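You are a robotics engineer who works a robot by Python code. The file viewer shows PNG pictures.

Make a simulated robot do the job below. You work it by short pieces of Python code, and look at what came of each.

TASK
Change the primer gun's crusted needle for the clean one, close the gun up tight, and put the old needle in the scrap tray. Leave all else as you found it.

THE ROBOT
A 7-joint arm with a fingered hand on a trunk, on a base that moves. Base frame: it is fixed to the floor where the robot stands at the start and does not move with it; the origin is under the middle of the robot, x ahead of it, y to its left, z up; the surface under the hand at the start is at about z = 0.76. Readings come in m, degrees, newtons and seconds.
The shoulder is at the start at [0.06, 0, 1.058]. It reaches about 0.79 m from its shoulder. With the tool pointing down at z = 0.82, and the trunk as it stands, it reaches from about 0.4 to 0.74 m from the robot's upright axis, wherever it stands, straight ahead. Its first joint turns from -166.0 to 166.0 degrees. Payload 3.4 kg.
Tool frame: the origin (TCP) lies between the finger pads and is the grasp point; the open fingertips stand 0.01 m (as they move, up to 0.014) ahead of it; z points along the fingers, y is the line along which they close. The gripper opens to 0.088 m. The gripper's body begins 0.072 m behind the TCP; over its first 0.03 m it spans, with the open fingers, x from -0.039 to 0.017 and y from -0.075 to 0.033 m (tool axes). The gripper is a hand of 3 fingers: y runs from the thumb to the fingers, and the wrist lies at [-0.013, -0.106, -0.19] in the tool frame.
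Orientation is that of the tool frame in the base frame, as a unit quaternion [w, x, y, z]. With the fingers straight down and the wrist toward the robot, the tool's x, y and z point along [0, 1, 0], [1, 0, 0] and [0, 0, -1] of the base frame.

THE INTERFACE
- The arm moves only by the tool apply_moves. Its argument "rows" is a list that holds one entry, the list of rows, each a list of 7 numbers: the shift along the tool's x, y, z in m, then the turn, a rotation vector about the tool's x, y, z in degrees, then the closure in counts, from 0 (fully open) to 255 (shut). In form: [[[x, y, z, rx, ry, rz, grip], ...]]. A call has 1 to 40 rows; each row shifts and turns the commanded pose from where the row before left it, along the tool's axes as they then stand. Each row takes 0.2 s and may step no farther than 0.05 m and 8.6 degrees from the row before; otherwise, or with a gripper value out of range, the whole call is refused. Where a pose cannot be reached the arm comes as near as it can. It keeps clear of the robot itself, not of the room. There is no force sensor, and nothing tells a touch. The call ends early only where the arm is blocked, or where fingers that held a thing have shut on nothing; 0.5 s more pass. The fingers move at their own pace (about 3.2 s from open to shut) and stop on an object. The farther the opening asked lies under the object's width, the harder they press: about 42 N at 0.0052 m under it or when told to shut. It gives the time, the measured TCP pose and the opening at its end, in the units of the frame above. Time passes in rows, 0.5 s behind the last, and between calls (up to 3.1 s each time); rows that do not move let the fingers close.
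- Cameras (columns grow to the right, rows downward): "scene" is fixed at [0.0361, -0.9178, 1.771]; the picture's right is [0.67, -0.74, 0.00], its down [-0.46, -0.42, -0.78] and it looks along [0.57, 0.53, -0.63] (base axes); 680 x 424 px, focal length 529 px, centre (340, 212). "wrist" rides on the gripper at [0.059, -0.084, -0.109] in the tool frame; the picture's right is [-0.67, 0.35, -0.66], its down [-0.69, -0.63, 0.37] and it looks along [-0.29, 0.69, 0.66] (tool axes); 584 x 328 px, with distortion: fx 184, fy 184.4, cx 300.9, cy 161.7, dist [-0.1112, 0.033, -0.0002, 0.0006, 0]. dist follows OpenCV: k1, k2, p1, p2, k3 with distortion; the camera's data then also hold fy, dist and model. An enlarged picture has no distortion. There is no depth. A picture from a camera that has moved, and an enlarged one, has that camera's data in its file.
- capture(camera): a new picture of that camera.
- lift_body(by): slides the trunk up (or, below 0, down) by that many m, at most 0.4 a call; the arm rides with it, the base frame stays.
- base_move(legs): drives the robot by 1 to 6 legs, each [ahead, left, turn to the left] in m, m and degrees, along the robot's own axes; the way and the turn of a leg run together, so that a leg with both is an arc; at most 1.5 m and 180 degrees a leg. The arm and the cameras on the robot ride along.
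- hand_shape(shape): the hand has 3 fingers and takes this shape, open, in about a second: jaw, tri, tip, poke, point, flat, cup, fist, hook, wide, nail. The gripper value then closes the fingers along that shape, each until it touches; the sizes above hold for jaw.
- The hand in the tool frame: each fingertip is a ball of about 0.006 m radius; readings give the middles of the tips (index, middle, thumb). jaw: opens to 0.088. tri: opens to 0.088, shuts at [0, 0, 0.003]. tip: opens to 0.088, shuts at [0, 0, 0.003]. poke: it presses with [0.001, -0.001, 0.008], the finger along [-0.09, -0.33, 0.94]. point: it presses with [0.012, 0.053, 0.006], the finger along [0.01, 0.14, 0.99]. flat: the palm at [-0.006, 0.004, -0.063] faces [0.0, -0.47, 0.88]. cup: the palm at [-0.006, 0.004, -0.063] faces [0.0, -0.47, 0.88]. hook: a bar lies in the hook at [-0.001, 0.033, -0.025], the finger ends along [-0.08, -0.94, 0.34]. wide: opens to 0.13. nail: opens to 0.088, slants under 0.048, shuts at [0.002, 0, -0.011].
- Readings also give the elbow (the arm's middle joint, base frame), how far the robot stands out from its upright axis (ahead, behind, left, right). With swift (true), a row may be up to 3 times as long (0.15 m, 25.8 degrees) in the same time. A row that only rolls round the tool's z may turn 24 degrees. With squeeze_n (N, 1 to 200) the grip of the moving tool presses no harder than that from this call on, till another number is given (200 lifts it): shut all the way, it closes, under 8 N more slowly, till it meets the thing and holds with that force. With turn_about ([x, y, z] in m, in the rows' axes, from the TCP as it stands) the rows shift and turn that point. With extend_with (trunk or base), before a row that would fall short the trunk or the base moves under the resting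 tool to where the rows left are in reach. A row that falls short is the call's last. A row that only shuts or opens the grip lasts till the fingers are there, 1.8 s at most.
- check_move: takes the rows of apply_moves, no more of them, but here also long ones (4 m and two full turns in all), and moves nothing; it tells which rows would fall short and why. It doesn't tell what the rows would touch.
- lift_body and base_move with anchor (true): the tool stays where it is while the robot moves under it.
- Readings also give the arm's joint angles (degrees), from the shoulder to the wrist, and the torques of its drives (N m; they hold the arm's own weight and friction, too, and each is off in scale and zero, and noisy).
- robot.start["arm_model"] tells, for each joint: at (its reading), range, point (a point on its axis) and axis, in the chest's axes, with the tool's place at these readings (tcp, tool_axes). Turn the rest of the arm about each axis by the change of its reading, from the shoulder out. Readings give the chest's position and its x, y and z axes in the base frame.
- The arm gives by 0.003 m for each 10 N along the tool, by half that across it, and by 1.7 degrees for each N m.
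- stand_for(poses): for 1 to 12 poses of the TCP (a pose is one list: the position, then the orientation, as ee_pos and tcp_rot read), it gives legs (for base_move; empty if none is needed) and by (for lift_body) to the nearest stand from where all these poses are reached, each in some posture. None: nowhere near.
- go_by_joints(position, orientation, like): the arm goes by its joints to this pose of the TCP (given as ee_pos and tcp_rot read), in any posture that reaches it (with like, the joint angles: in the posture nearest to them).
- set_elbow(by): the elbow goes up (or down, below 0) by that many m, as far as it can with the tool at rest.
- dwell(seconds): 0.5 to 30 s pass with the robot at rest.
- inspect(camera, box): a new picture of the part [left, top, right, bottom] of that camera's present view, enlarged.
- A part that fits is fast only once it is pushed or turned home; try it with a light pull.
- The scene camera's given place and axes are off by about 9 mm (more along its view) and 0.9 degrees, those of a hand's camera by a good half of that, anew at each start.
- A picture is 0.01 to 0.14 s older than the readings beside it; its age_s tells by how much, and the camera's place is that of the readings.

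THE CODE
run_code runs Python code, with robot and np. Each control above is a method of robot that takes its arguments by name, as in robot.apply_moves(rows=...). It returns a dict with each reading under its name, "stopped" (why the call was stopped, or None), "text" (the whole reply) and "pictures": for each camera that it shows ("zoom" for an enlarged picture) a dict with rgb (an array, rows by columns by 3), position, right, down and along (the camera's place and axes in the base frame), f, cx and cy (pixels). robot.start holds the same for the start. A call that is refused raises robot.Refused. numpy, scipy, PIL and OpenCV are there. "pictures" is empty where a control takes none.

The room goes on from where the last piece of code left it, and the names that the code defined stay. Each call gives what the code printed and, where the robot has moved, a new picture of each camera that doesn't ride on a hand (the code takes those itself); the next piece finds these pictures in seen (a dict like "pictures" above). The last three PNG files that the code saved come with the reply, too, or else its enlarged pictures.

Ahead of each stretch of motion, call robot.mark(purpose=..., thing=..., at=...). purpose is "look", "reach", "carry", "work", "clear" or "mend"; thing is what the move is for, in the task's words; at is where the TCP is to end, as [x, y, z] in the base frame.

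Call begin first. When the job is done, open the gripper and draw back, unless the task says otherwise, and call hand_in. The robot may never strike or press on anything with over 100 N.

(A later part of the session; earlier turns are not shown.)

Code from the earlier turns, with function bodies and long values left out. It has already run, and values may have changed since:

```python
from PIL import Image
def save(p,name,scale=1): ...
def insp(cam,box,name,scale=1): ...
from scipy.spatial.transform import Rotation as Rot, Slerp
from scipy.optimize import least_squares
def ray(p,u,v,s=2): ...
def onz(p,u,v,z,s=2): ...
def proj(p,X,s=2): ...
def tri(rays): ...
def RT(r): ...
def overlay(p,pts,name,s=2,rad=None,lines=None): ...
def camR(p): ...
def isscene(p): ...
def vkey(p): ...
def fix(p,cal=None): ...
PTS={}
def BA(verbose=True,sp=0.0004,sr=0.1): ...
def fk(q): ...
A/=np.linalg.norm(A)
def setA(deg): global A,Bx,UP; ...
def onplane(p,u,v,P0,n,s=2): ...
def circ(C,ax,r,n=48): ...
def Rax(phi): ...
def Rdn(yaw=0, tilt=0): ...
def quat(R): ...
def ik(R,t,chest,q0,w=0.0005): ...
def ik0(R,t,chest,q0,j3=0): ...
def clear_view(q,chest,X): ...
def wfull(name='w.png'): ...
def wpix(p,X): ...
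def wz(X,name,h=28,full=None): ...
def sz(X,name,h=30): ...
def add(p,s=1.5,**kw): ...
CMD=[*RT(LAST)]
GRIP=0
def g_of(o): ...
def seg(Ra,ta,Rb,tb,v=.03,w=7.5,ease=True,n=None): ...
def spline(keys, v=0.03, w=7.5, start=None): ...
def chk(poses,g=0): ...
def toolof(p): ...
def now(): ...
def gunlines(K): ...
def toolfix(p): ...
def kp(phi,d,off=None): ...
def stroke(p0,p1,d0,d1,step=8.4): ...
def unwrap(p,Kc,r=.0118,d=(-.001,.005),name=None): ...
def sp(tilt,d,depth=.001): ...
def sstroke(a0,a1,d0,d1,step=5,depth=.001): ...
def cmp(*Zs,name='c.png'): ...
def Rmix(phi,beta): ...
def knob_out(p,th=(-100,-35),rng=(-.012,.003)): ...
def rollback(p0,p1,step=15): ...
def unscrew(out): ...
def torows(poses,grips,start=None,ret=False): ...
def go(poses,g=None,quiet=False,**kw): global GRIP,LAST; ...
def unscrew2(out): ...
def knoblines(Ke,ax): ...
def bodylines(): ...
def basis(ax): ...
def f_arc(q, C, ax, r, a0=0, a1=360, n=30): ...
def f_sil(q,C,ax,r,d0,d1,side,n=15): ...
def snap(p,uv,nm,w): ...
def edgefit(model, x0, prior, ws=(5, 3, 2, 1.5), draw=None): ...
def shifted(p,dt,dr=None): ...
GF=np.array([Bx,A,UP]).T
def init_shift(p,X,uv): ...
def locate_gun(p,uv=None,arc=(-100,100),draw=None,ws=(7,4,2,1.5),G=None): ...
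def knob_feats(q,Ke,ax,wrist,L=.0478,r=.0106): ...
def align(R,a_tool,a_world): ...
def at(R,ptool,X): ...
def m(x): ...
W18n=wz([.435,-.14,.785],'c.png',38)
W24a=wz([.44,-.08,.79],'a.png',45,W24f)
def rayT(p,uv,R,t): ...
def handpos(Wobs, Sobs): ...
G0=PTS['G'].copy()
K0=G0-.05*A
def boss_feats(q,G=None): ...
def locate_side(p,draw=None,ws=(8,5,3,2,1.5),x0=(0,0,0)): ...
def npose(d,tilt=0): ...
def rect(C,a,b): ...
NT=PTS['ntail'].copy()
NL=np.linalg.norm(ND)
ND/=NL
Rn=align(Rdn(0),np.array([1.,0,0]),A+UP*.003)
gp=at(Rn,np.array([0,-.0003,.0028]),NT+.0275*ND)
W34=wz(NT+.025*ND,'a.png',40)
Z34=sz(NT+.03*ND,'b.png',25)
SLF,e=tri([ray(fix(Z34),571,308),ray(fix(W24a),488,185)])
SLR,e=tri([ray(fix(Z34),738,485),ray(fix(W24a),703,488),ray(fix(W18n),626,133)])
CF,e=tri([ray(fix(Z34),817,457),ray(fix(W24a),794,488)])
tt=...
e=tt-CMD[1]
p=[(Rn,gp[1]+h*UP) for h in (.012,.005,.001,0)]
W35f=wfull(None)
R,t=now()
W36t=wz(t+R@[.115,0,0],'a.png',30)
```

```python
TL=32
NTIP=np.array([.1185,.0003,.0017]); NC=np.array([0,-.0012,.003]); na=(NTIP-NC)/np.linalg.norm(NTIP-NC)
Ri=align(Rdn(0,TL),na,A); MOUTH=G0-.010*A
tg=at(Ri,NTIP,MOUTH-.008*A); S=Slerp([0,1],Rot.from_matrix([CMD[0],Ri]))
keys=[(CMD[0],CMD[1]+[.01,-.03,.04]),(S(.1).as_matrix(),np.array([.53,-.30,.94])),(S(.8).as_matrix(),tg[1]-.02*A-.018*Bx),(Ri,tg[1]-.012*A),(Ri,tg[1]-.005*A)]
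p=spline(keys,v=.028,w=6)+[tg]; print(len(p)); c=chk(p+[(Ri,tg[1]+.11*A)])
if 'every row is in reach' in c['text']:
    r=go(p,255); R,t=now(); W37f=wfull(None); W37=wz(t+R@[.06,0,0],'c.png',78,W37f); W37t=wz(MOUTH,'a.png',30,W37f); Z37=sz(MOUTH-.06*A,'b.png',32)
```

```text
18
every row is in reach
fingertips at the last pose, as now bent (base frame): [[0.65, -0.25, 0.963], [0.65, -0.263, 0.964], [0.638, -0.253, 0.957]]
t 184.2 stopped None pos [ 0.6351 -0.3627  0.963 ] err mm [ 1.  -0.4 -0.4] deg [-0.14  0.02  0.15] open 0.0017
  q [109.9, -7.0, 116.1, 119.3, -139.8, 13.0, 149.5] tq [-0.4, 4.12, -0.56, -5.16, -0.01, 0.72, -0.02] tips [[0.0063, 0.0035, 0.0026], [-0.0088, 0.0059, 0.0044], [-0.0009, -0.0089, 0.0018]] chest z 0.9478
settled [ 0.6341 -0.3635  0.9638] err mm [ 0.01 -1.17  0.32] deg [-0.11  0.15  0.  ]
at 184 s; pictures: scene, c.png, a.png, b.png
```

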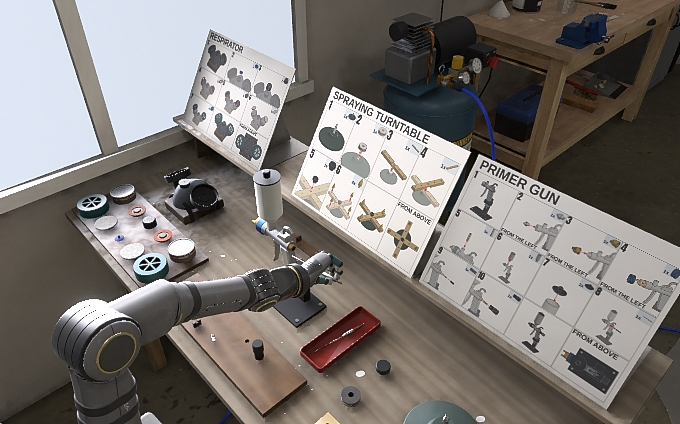

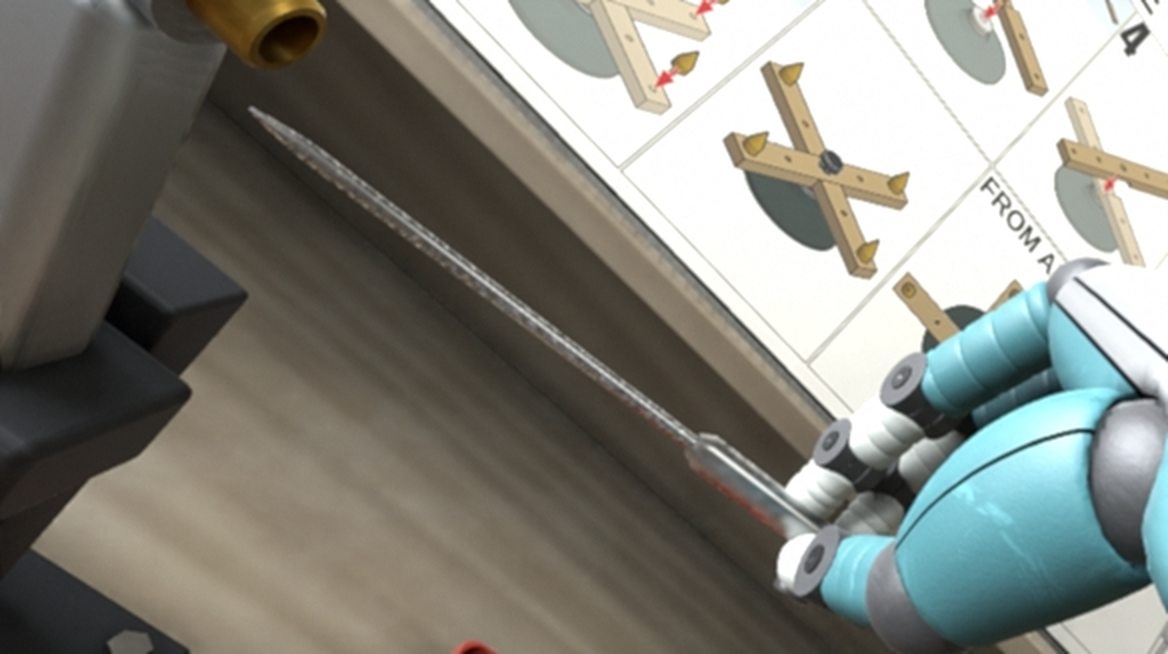

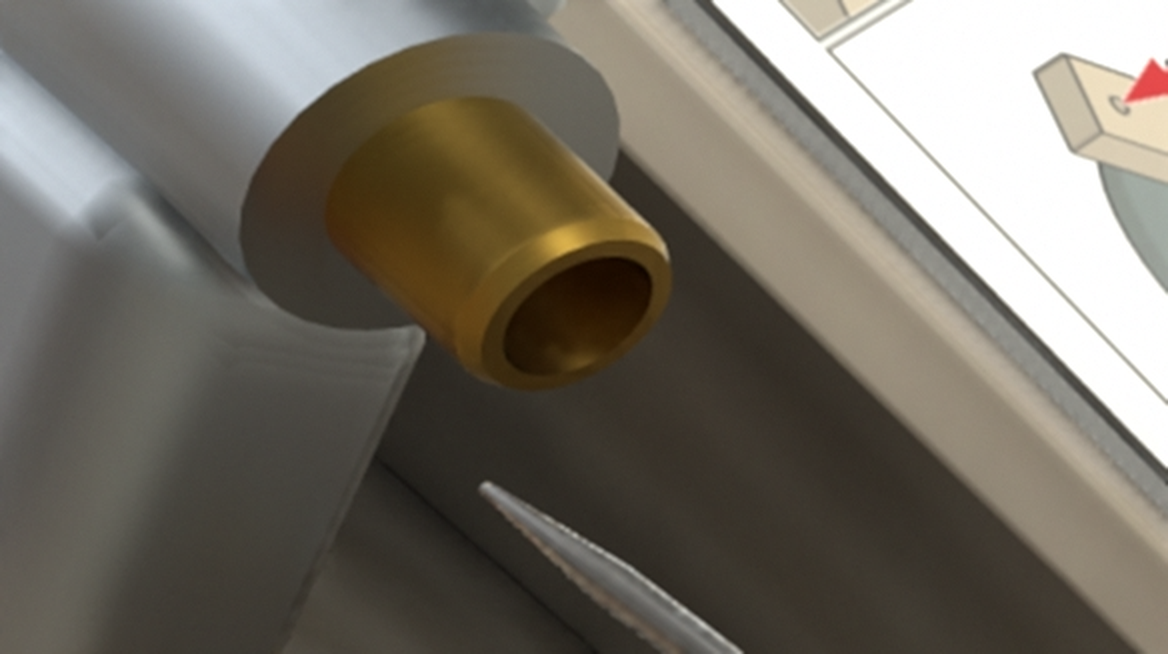

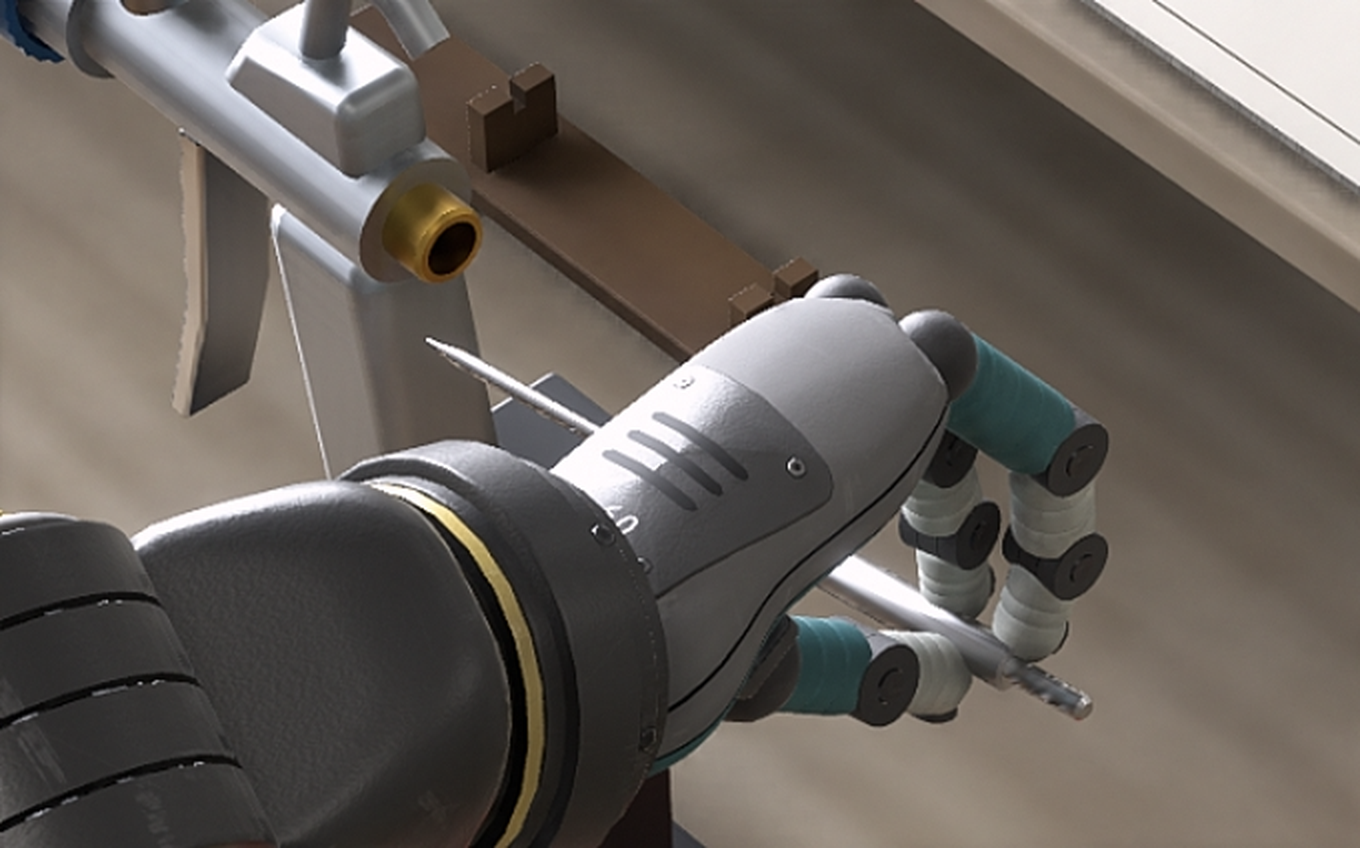

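```python
def locate_bore(p,draw=None,ws=(14,8,4,2,1.5),arc=(0,360)):
    def m(x):
        q=shifted(p,x); return [(p,q,[f_arc(q,G0,A,.01245,-100,100,40),f_arc(q,G0-.0101*A,A,.0051,*arc,40),f_sil(q,G0,A,.0073,-.002,-.0085,1,10),f_sil(q,G0,A,.0073,-.002,-.0085,-1,10)])]
    x,sd=edgefit(m,[0,0,0],[.0005]*3,ws=ws,draw=[draw]); R,t=toolof(p); return R,t+x,x
R37,t37,s37=locate_bore(W37t,'a.png'); print(s37*1e3,GF.T@(t37-CMD[1])*1e3)
def needlefit(obs,x0):
    # obs: (camera,u,v,s from the tail)
    def f(x):
        d=A+Bx*x[3]+UP*x[4]; d/=np.linalg.norm(d)
        return np.concatenate([(proj(q,x[:3]+s*d)-[u,v])/w for q,u,v,s,w in obs])
    s=least_squares(f,[*x0,0,0],x_scale=[.001]*3+[.01]*2); x=s.x; d=A+Bx*x[3]+UP*x[4]; print('res',s.fun.round(1),'sd',np.sqrt(np.diag(np.linalg.inv(s.jac.T@s.jac)))*1e3); return x[:3],d/np.linalg.norm(d)
z=fix(Z37)
T,D=needlefit([(z,426,339,NL,1.5),(z,1083,709,0,1.5),(z,1012,672,.0151,3),(shifted(W37t,s37),484,486,NL,2),(shifted(W37,s37),704,449,.0599,2)],t37-.027*A)
print('dir',np.degrees(GF.T@D)[[0,2]],'tip-mouth',GF.T@(T+NL*D-MOUTH)*1e3)
print('in tool: tail',R37.T@(T-t37),'grip',R37.T@(T+.0275*D-t37),'tip',R37.T@(T+NL*D-t37))
W37g=wz(t37+R37@[.008,0,0],'c.png',25,W37f); Z37g=sz(t37,'b.png',16)
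```

```text
[-0.3502 -0.8017 -0.0039] [-0.1775 -1.9912  0.316 ]
res [-2.5  1.7 -0.6 -0.4 -0.8 -1.3  1.9  0.4 -3.9 -1. ] sd [0.3595 0.1643 0.4099 2.9936 2.7806]
dir [-7.4107 -2.3846] tip-mouth [-14.9716  -9.6487  -5.7435]
in tool: tail [-0.0257  0.0019  0.0055] grip [ 0.0016 -0.0014  0.0042] tip [ 0.119  -0.0154 -0.0012]
at 184 s; pictures: a.png, c.png, b.png
```

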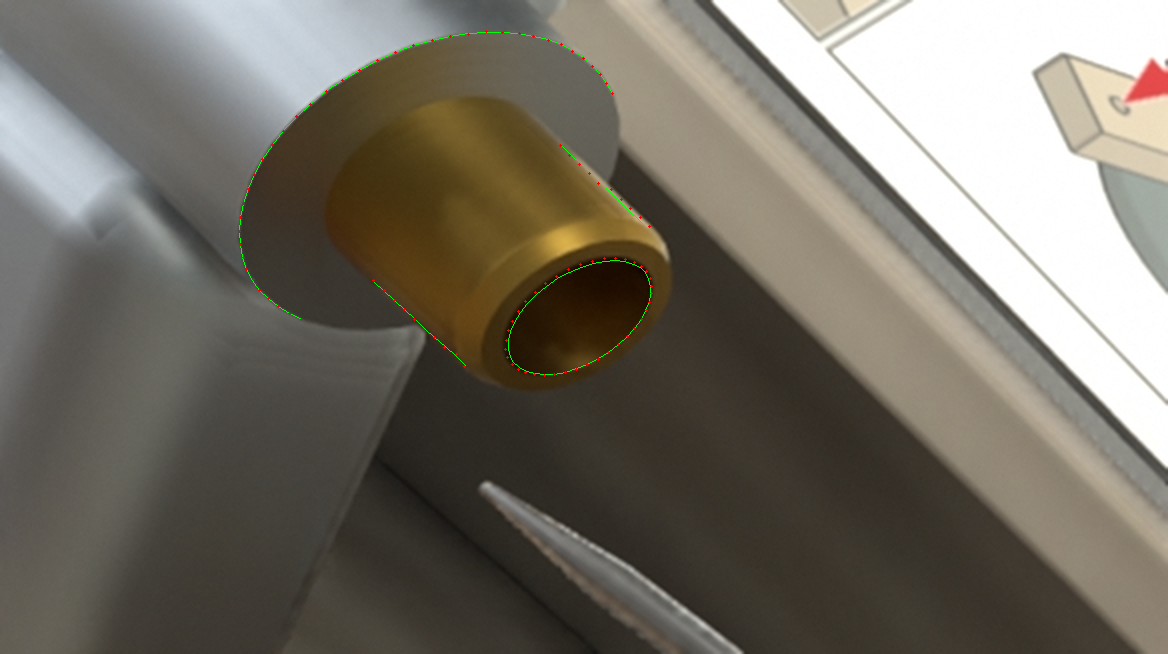

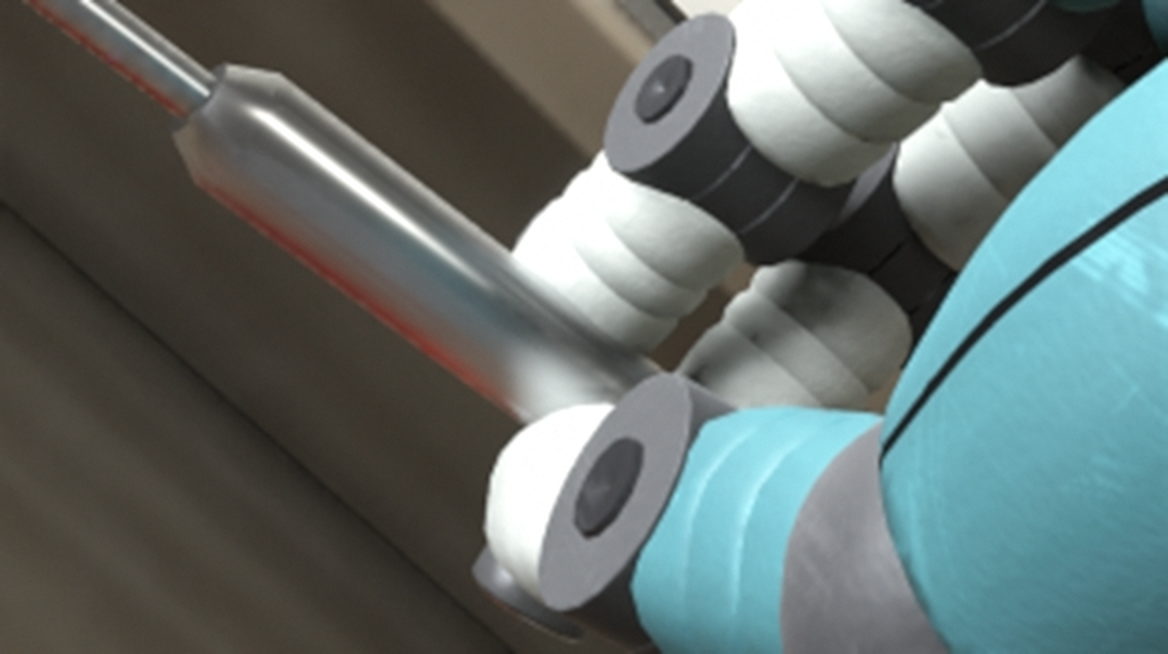

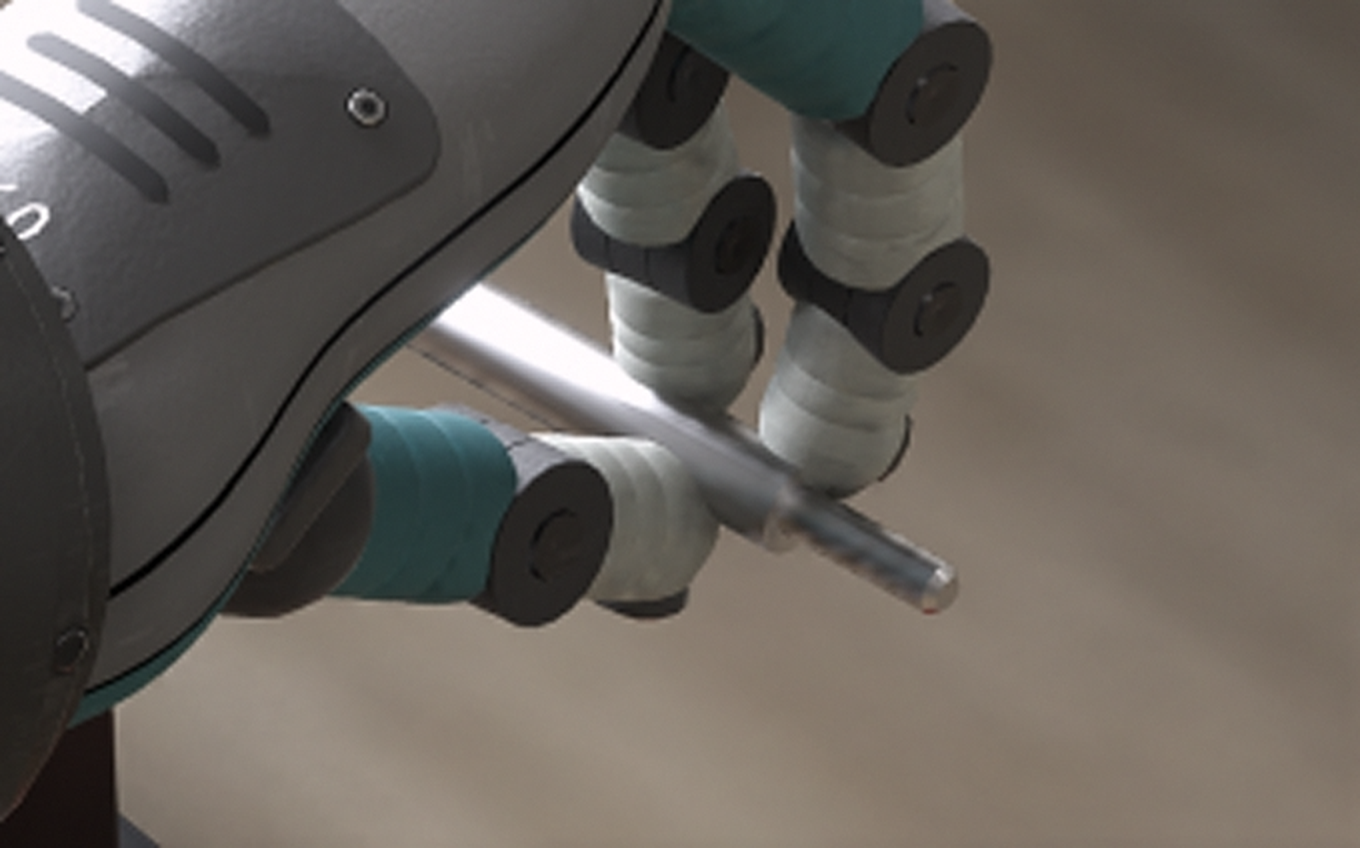

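```python
def jointfit(Sobs,Wobs,Wland,show=True):
    R,t=toolof(Wland[0][0])
    def un(x):
        d=A+Bx*x[3]+UP*x[4]; return x[:3],d/np.linalg.norm(d)
    def f(x):
        T,d=un(x); o=[x[5:8]/.001]
        o+=[(proj(fix(p),T+s*d)-[u,v])/w for p,u,v,s,w in Sobs]
        o+=[(proj(shifted(p,x[5:8]),T+s*d)-[u,v])/w for p,u,v,s,w in Wobs]
        o+=[(proj(shifted(p,x[5:8]),X)-[u,v])/w for p,u,v,X,w in Wland]
        return np.concatenate(o)
    s=least_squares(f,[*(t-.027*A),0,0,0,0,0],x_scale=[.001]*3+[.01]*2+[.001]*3); T,D=un(s.x); t=t+s.x[5:8]
    print('res',s.fun.round(1)); print('dir deg',np.degrees(GF.T@D)[[0,2]],'tip-mouth',GF.T@(T+NL*D-MOUTH)*1e3,'tail-K0',GF.T@(T-K0)*1e3,'true-cmd',GF.T@(t-CMD[1])*1e3)
    print('in tool: tail',R.T@(T-t),'tip',R.T@(T+NL*D-t)); return T,D,R,t
T,D,R,t=jointfit([(Z37,426,339,NL,1.5),(Z37g,941,592,0,2.5),(Z37g,797,511,.0151,5)],[(W37t,484,486,NL,2),(W37g,203,101,.061,6)],[(W37t,578,317,MOUTH,2)])
def corrected(T,D,tip):
    M=align(np.eye(3),D,A); return (M@CMD[0],tip+M@(CMD[1]-(T+NL*D)))
robot.mark(purpose='carry',thing="clean needle",at=[float(a) for a in corrected(T,D,MOUTH+.105*A)[1]])
a=corrected(T,D,MOUTH-.008*A)
p=seg(*CMD,*a,n=3,ease=False)+[(a[0],a[1]+d*A) for d in (.003,.006)]
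r=go(p,255); R,t=now(); W38f=wfull(None); W38g=wz(t+R@[.008,0,0],'c.png',25,W38f); W38t=wz(MOUTH,'a.png',30,W38f); Z38=sz(MOUTH-.06*A,'b.png',32)
```

```text
res [ 1.  -0.4 -0.5 -0.8  0.2 -0.2 -0.4 -0.2 -0.2  0.6  0.1 -1.2  0.6 -0.2 -0.4]
dir deg [-7.2712 -2.2441] tip-mouth [-14.0969  -9.2171  -6.0923] tail-K0 [   4.4123 -113.7744   -0.3798] true-cmd [ 1.0946 -1.4681 -0.1558]
in tool: tail [-0.0258  0.0011  0.0053] tip [ 0.1189 -0.0156 -0.0015]
t 185.6 stopped None pos [ 0.6359 -0.357   0.9645] err mm [ 2.2 -1.  -0.4] deg [0.04 0.04 0.11] open 0.0017
  q [96.9, -14.5, 104.3, 117.6, -113.6, 13.3, 136.1] tq [0.37, 3.15, -0.95, -5.5, -0.07, 0.6, 0.06] tips [[0.0043, 0.0053, 0.0033], [-0.0098, 0.0053, 0.0035], [0.0023, -0.0105, 0.0014]] chest z 0.9478
settled [ 0.6343 -0.3561  0.9651] err mm [ 0.55 -0.09  0.19] deg [0.01 0.07 0.07]
at 186 s; pictures: scene, c.png, a.png, b.png
```

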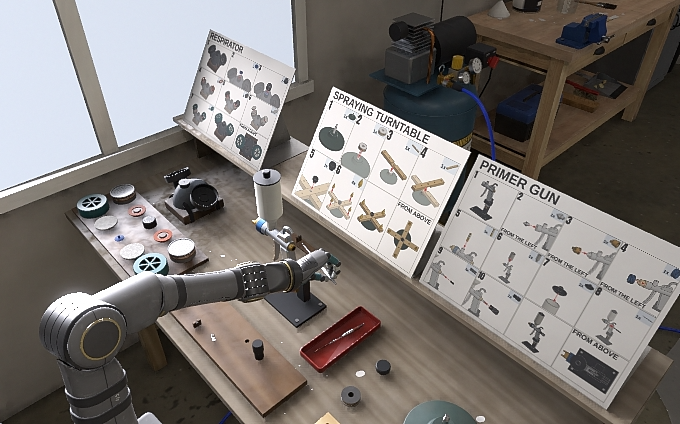

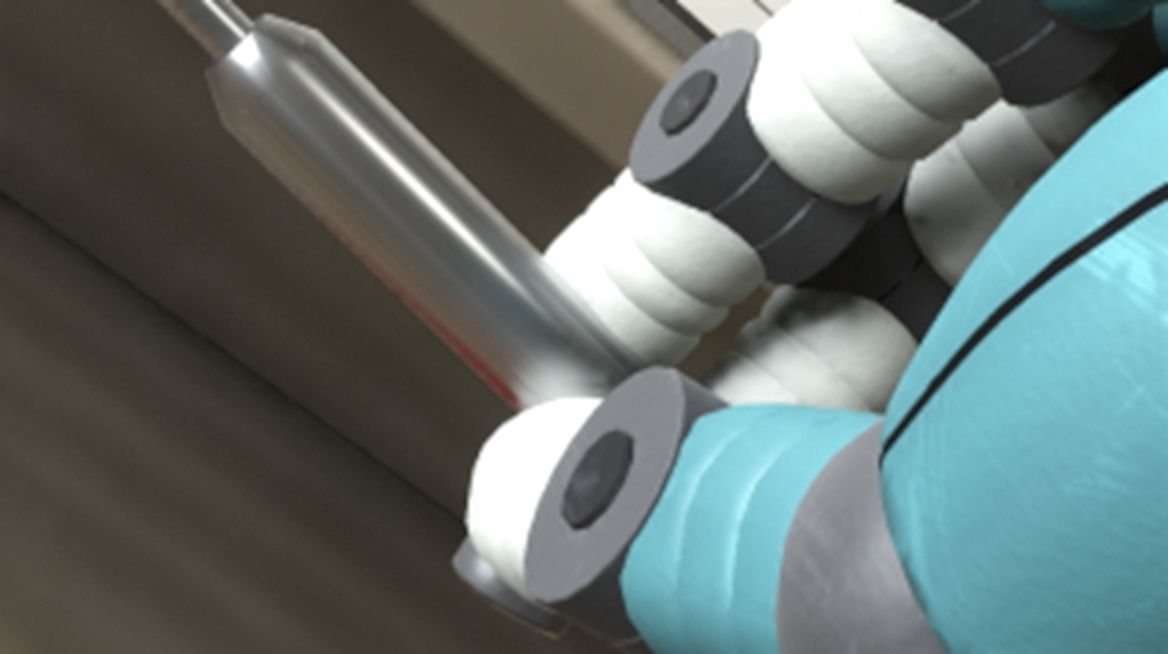

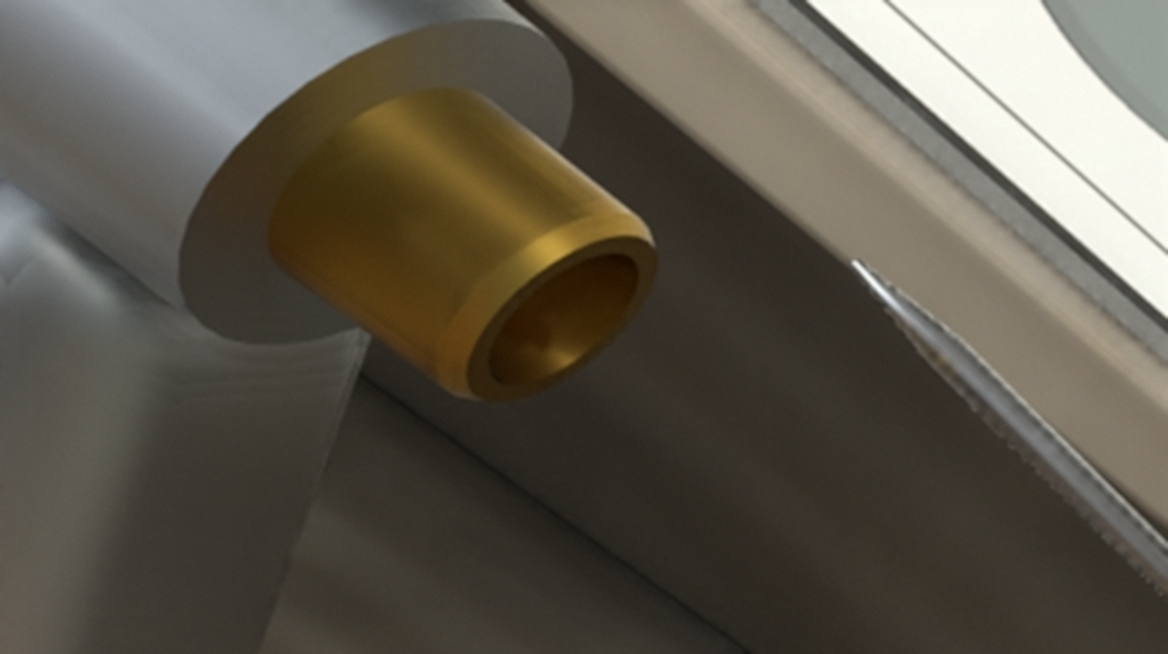

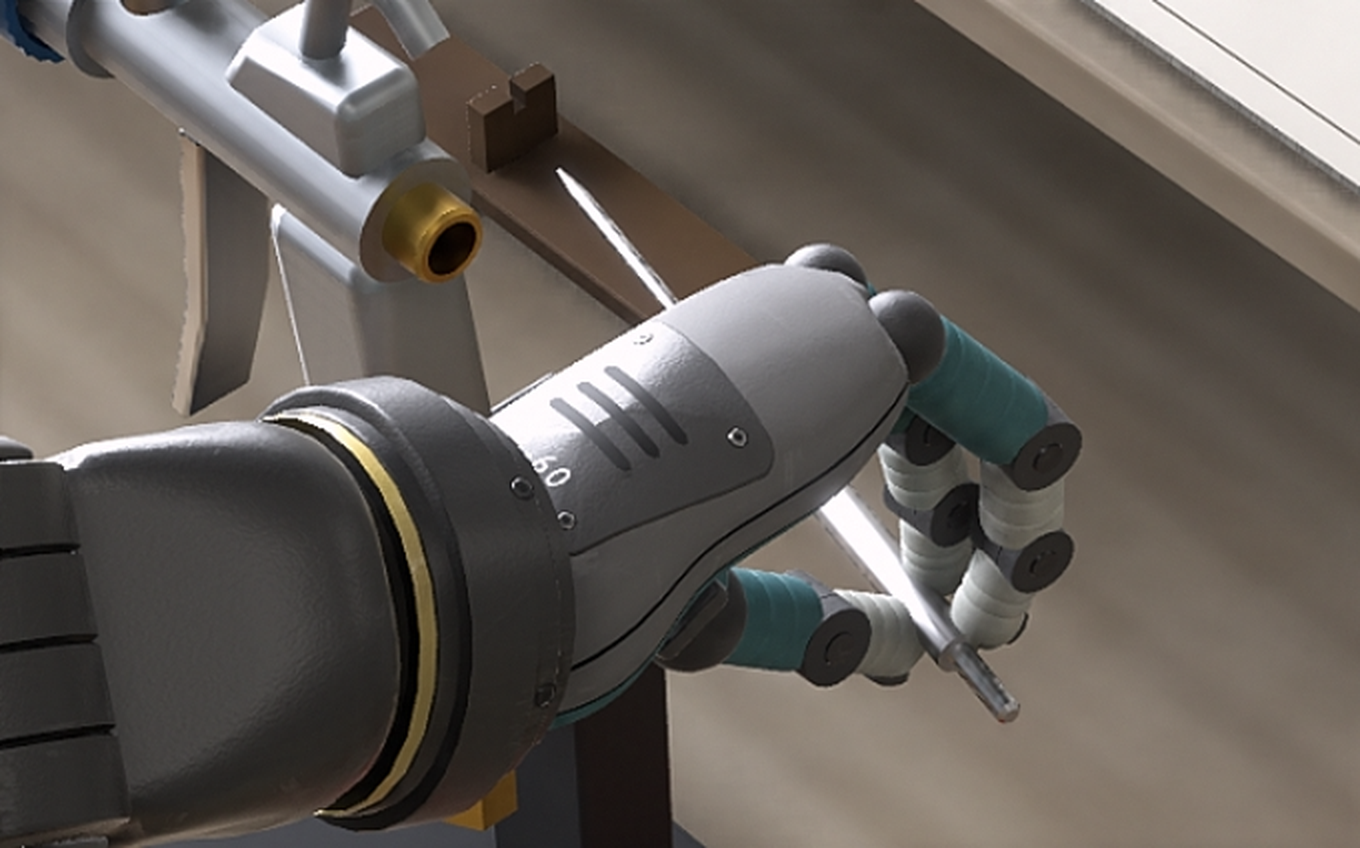

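```python
BOXN=[140,45,300,200]
def nshot(name=None):
    p=robot.inspect(camera='wrist',box=BOXN)['pictures']['zoom']
    if name: save(p,name,2)
    return p
def nz(): return robot.inspect(camera='scene',box=[275,225,350,290])['pictures']['zoom']
seq=[nz()]
r=go([tuple(CMD)],255,squeeze_n=9); seq.append(nz())
for i in range(2):
    r=robot.dwell(seconds=.5); print(r['t'],r['fingertips'],r['opening']); seq.append(nz())
Image.fromarray(np.vstack([np.hstack([s['rgb'] for s in seq[:2]]),np.hstack([s['rgb'] for s in seq[2:]])])).save('a.png')
```

```text
t 186.3 stopped None pos [ 0.6359 -0.3571  0.9643] err mm [ 2.2 -1.1 -0.6] deg [0.04 0.04 0.11] open 0.0029
  q [96.9, -14.5, 104.3, 117.6, -113.6, 13.3, 136.2] tq [-0.03, 3.62, -1.3, -5.32, -0.1, 0.52, 0.02] tips [[0.0043, 0.0053, 0.0033], [-0.0098, 0.0059, 0.0028], [0.0008, -0.0105, 0.0022]] chest z 0.9478
186.8 [[0.006, 0.0059, 0.003], [-0.0089, 0.005, 0.0029], [0.0001, -0.0113, 0.0025]] 0.0031
187.3 [[0.006, 0.0059, 0.003], [-0.0089, 0.005, 0.0029], [0.0001, -0.0113, 0.0025]] 0.0033
at 187 s; pictures: scene, a.png
```

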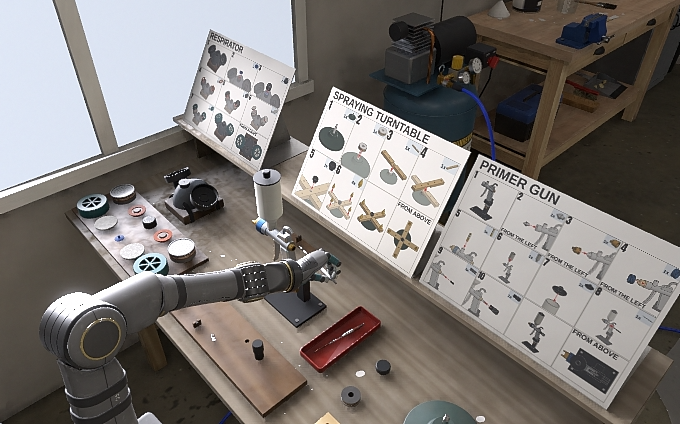

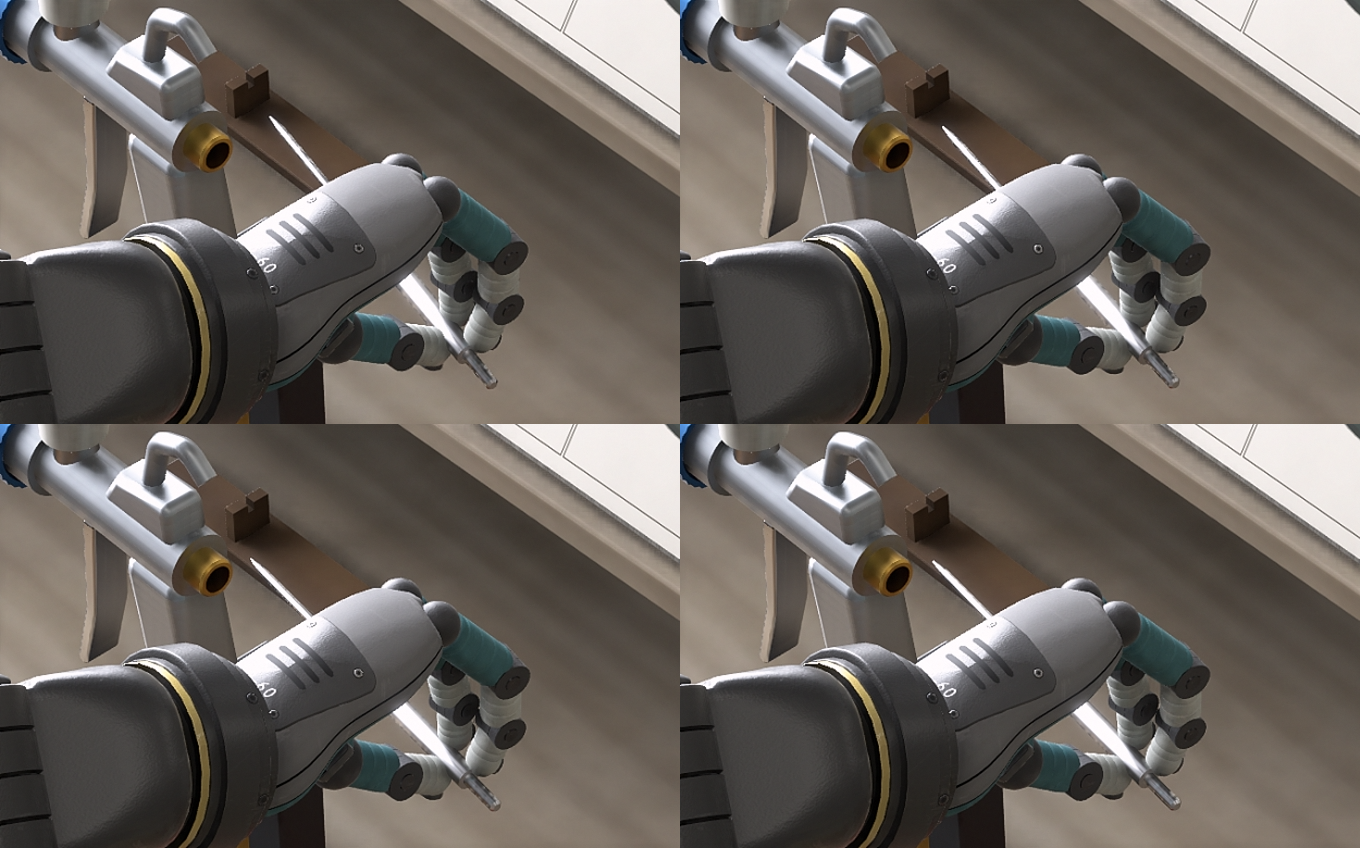

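```python
seq=[]
for i in range(2):
    r=robot.dwell(seconds=.6); LAST=r; print(r['t'],r['fingertips'],r['opening']); seq.append(nz())
Image.fromarray(np.hstack([s['rgb'] for s in seq[:2]])).save('c.png')
R,t=now(); W39f=wfull(None); W39t=wz(MOUTH,'a.png',30,W39f); Z39=sz(MOUTH-.06*A,'b.png',32)
```

```text
187.9 [[0.006, 0.0059, 0.003], [-0.0089, 0.005, 0.0029], [0.0001, -0.0113, 0.0025]] 0.0033
188.5 [[0.006, 0.0059, 0.003], [-0.0089, 0.005, 0.0029], [0.0001, -0.0113, 0.0025]] 0.0033
settled [ 0.6342 -0.3563  0.965 ] err mm [ 0.53 -0.29  0.05] deg [0.02 0.08 0.07]
at 188 s; pictures: scene, c.png, a.png, b.png
```

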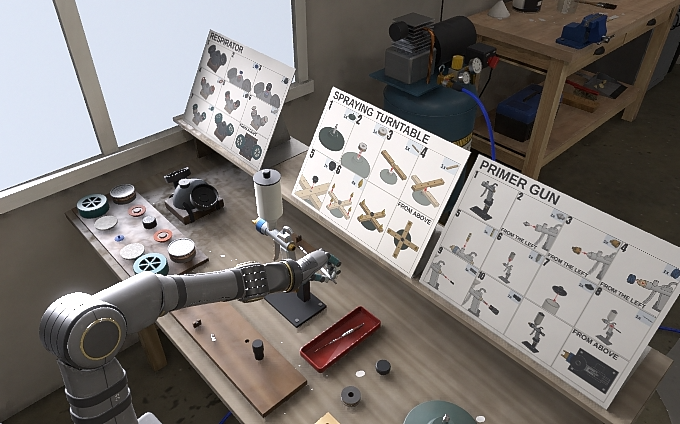

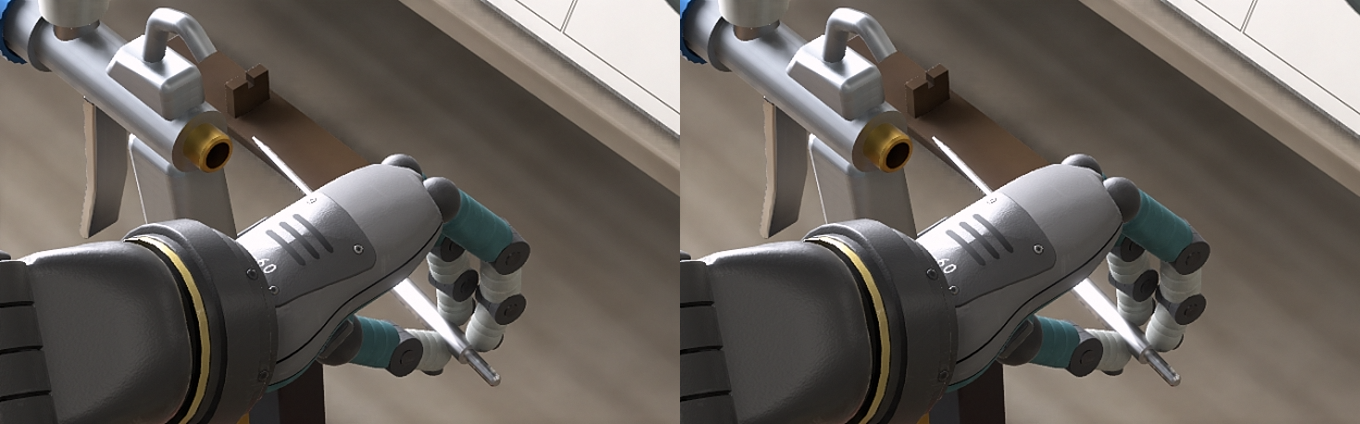

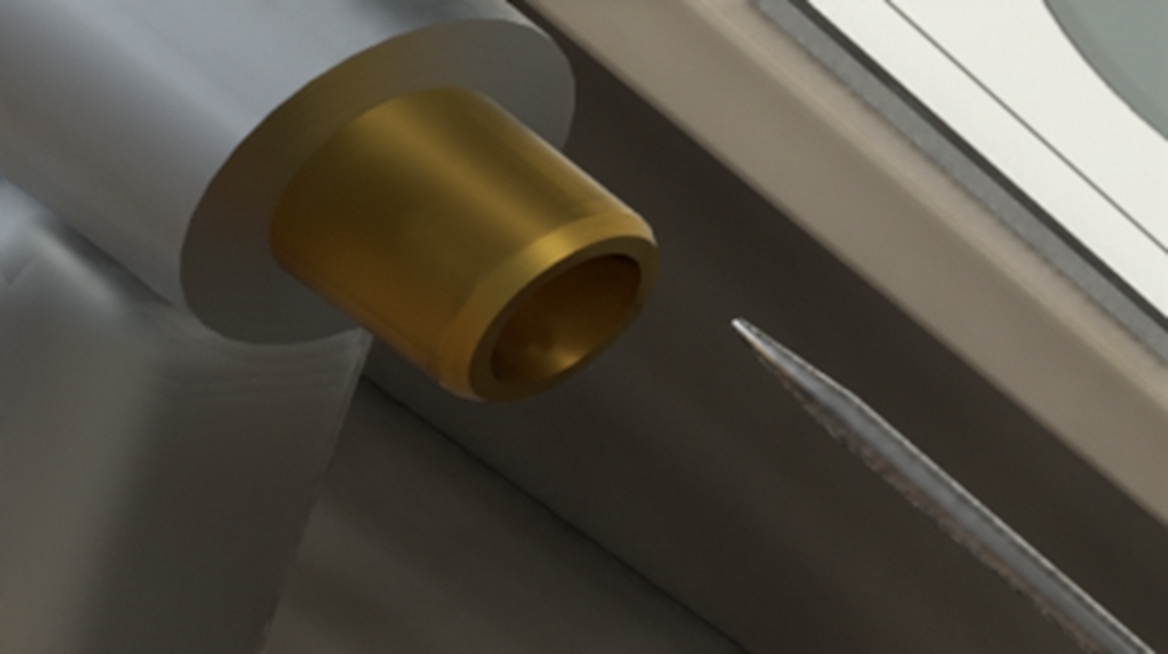

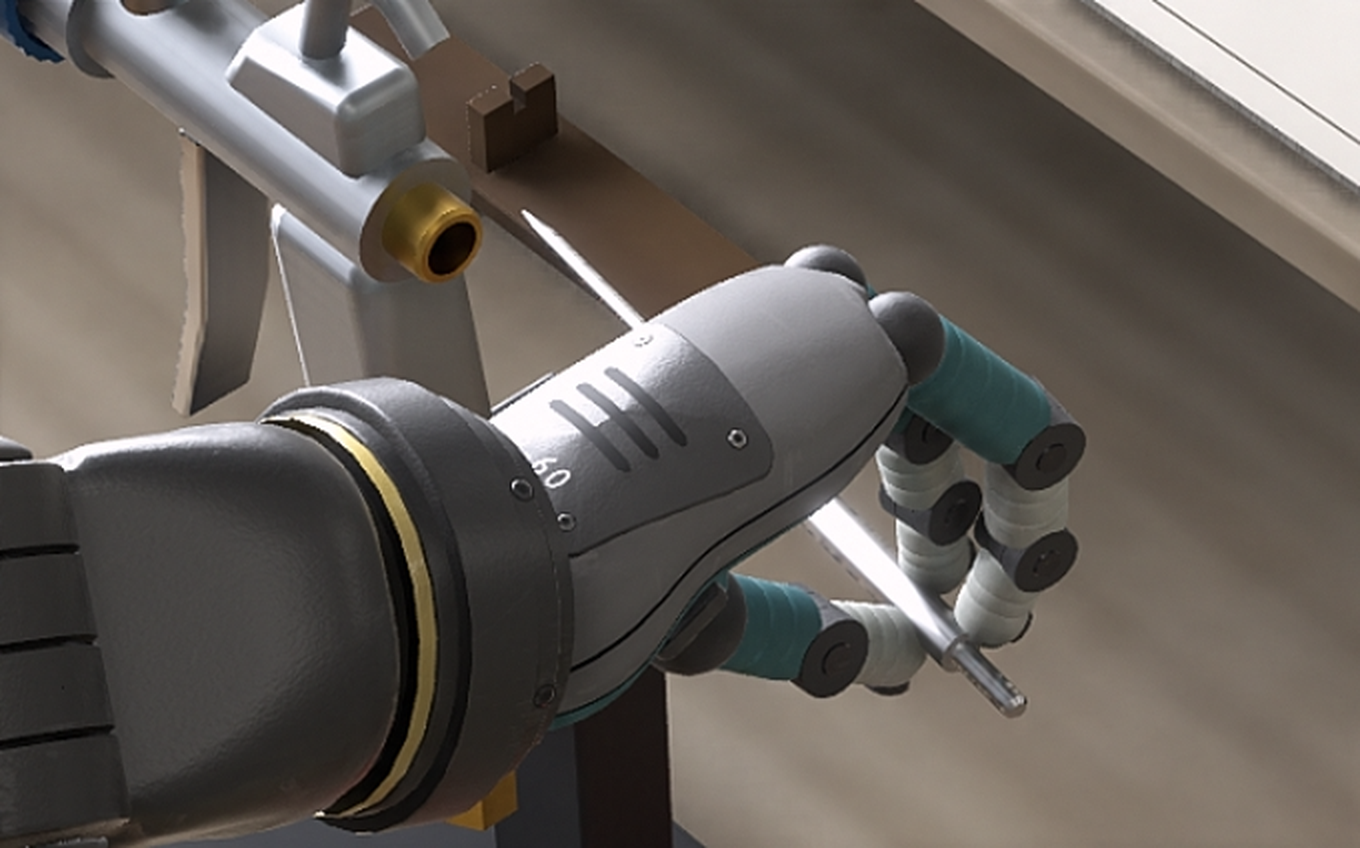

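```python
T,D,R,t=jointfit([(Z39,523,210,NL,1.5),(Z39,1017,707,0,1.5),(Z39,957,656,.0151,3)],[(W39t,735,321,NL,2)],[(W39t,566,318,MOUTH,2)])
W39g=wz(t+R@[.008,0,0],'c.png',25,W39f)
print(proj(shifted(W39g,t-toolof(W39g)[1]),T+.061*D))
```

```text
res [ 0.4 -0.9  0.1  0.5  1.2 -0.7  0.5  1.5 -1.1 -0.  -0.6  0.1  0.6]
dir deg [7.0822 0.3912] tip-mouth [14.9351 -1.3438  0.3184] tail-K0 [  -3.0929 -106.0712   -0.6775] true-cmd [ 0.9848 -1.1362  0.1897]
in tool: tail [-0.0249 -0.0023  0.0044] tip [ 0.1209 -0.0032  0.0067]
[179.5512  77.1736]
at 188 s; pictures: c.png
```

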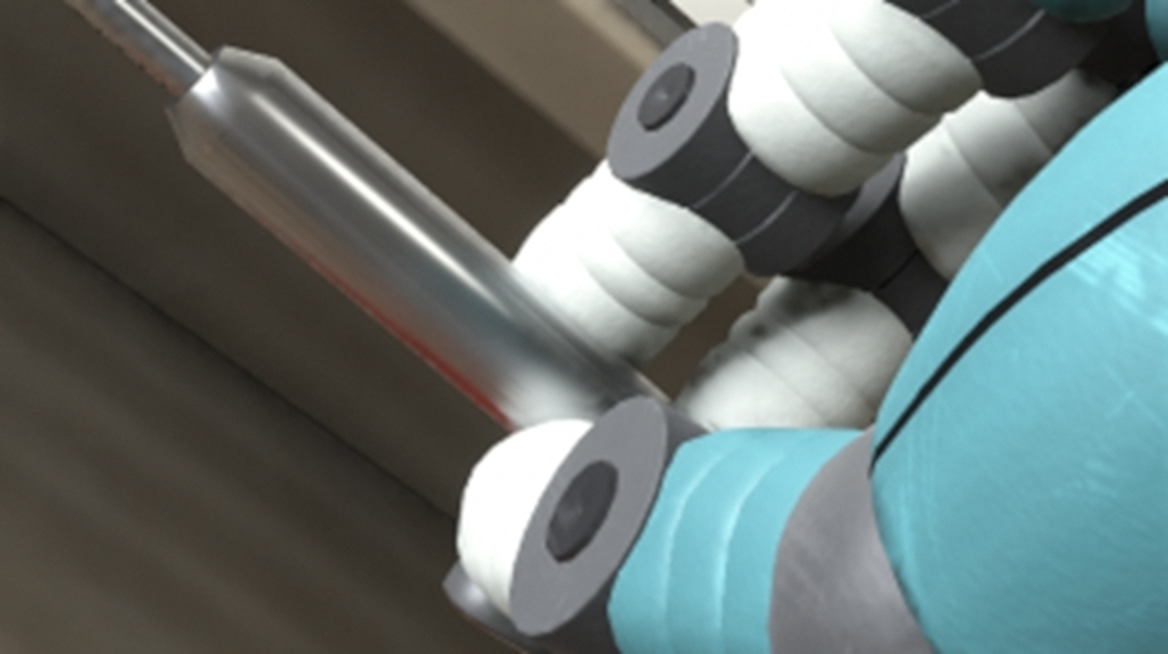

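```python
a=corrected(T,D,MOUTH-.005*A)
p=seg(*CMD,*a,n=4,ease=False)+[(a[0],a[1]+d*A) for d in (.002,.0035)]
r=go(p,255); R,t=now(); W40f=wfull(None); W40g=wz(t+R@[.008,0,0],'c.png',25,W40f); W40t=wz(MOUTH,'a.png',30,W40f); Z40=sz(MOUTH-.06*A,'b.png',32)
```

```text
t 190.0 stopped None pos [ 0.6355 -0.358   0.9657] err mm [ 2.  -0.8  0.3] deg [ 0.25 -0.04  0.14] open 0.0027
  q [109.2, -6.3, 115.9, 119.3, -138.6, 12.8, 150.0] tq [-0.42, 3.5, -0.53, -5.73, 0.01, 0.67, -0.02] tips [[0.006, 0.0059, 0.003], [-0.0092, 0.0058, 0.0046], [-0.0003, -0.0095, 0.0019]] chest z 0.9478
settled [ 0.6343 -0.3582  0.9662] err mm [ 0.75 -0.98  0.83] deg [ 0.12 -0.04 -0.01]
at 190 s; pictures: scene, c.png, a.png, b.png
```

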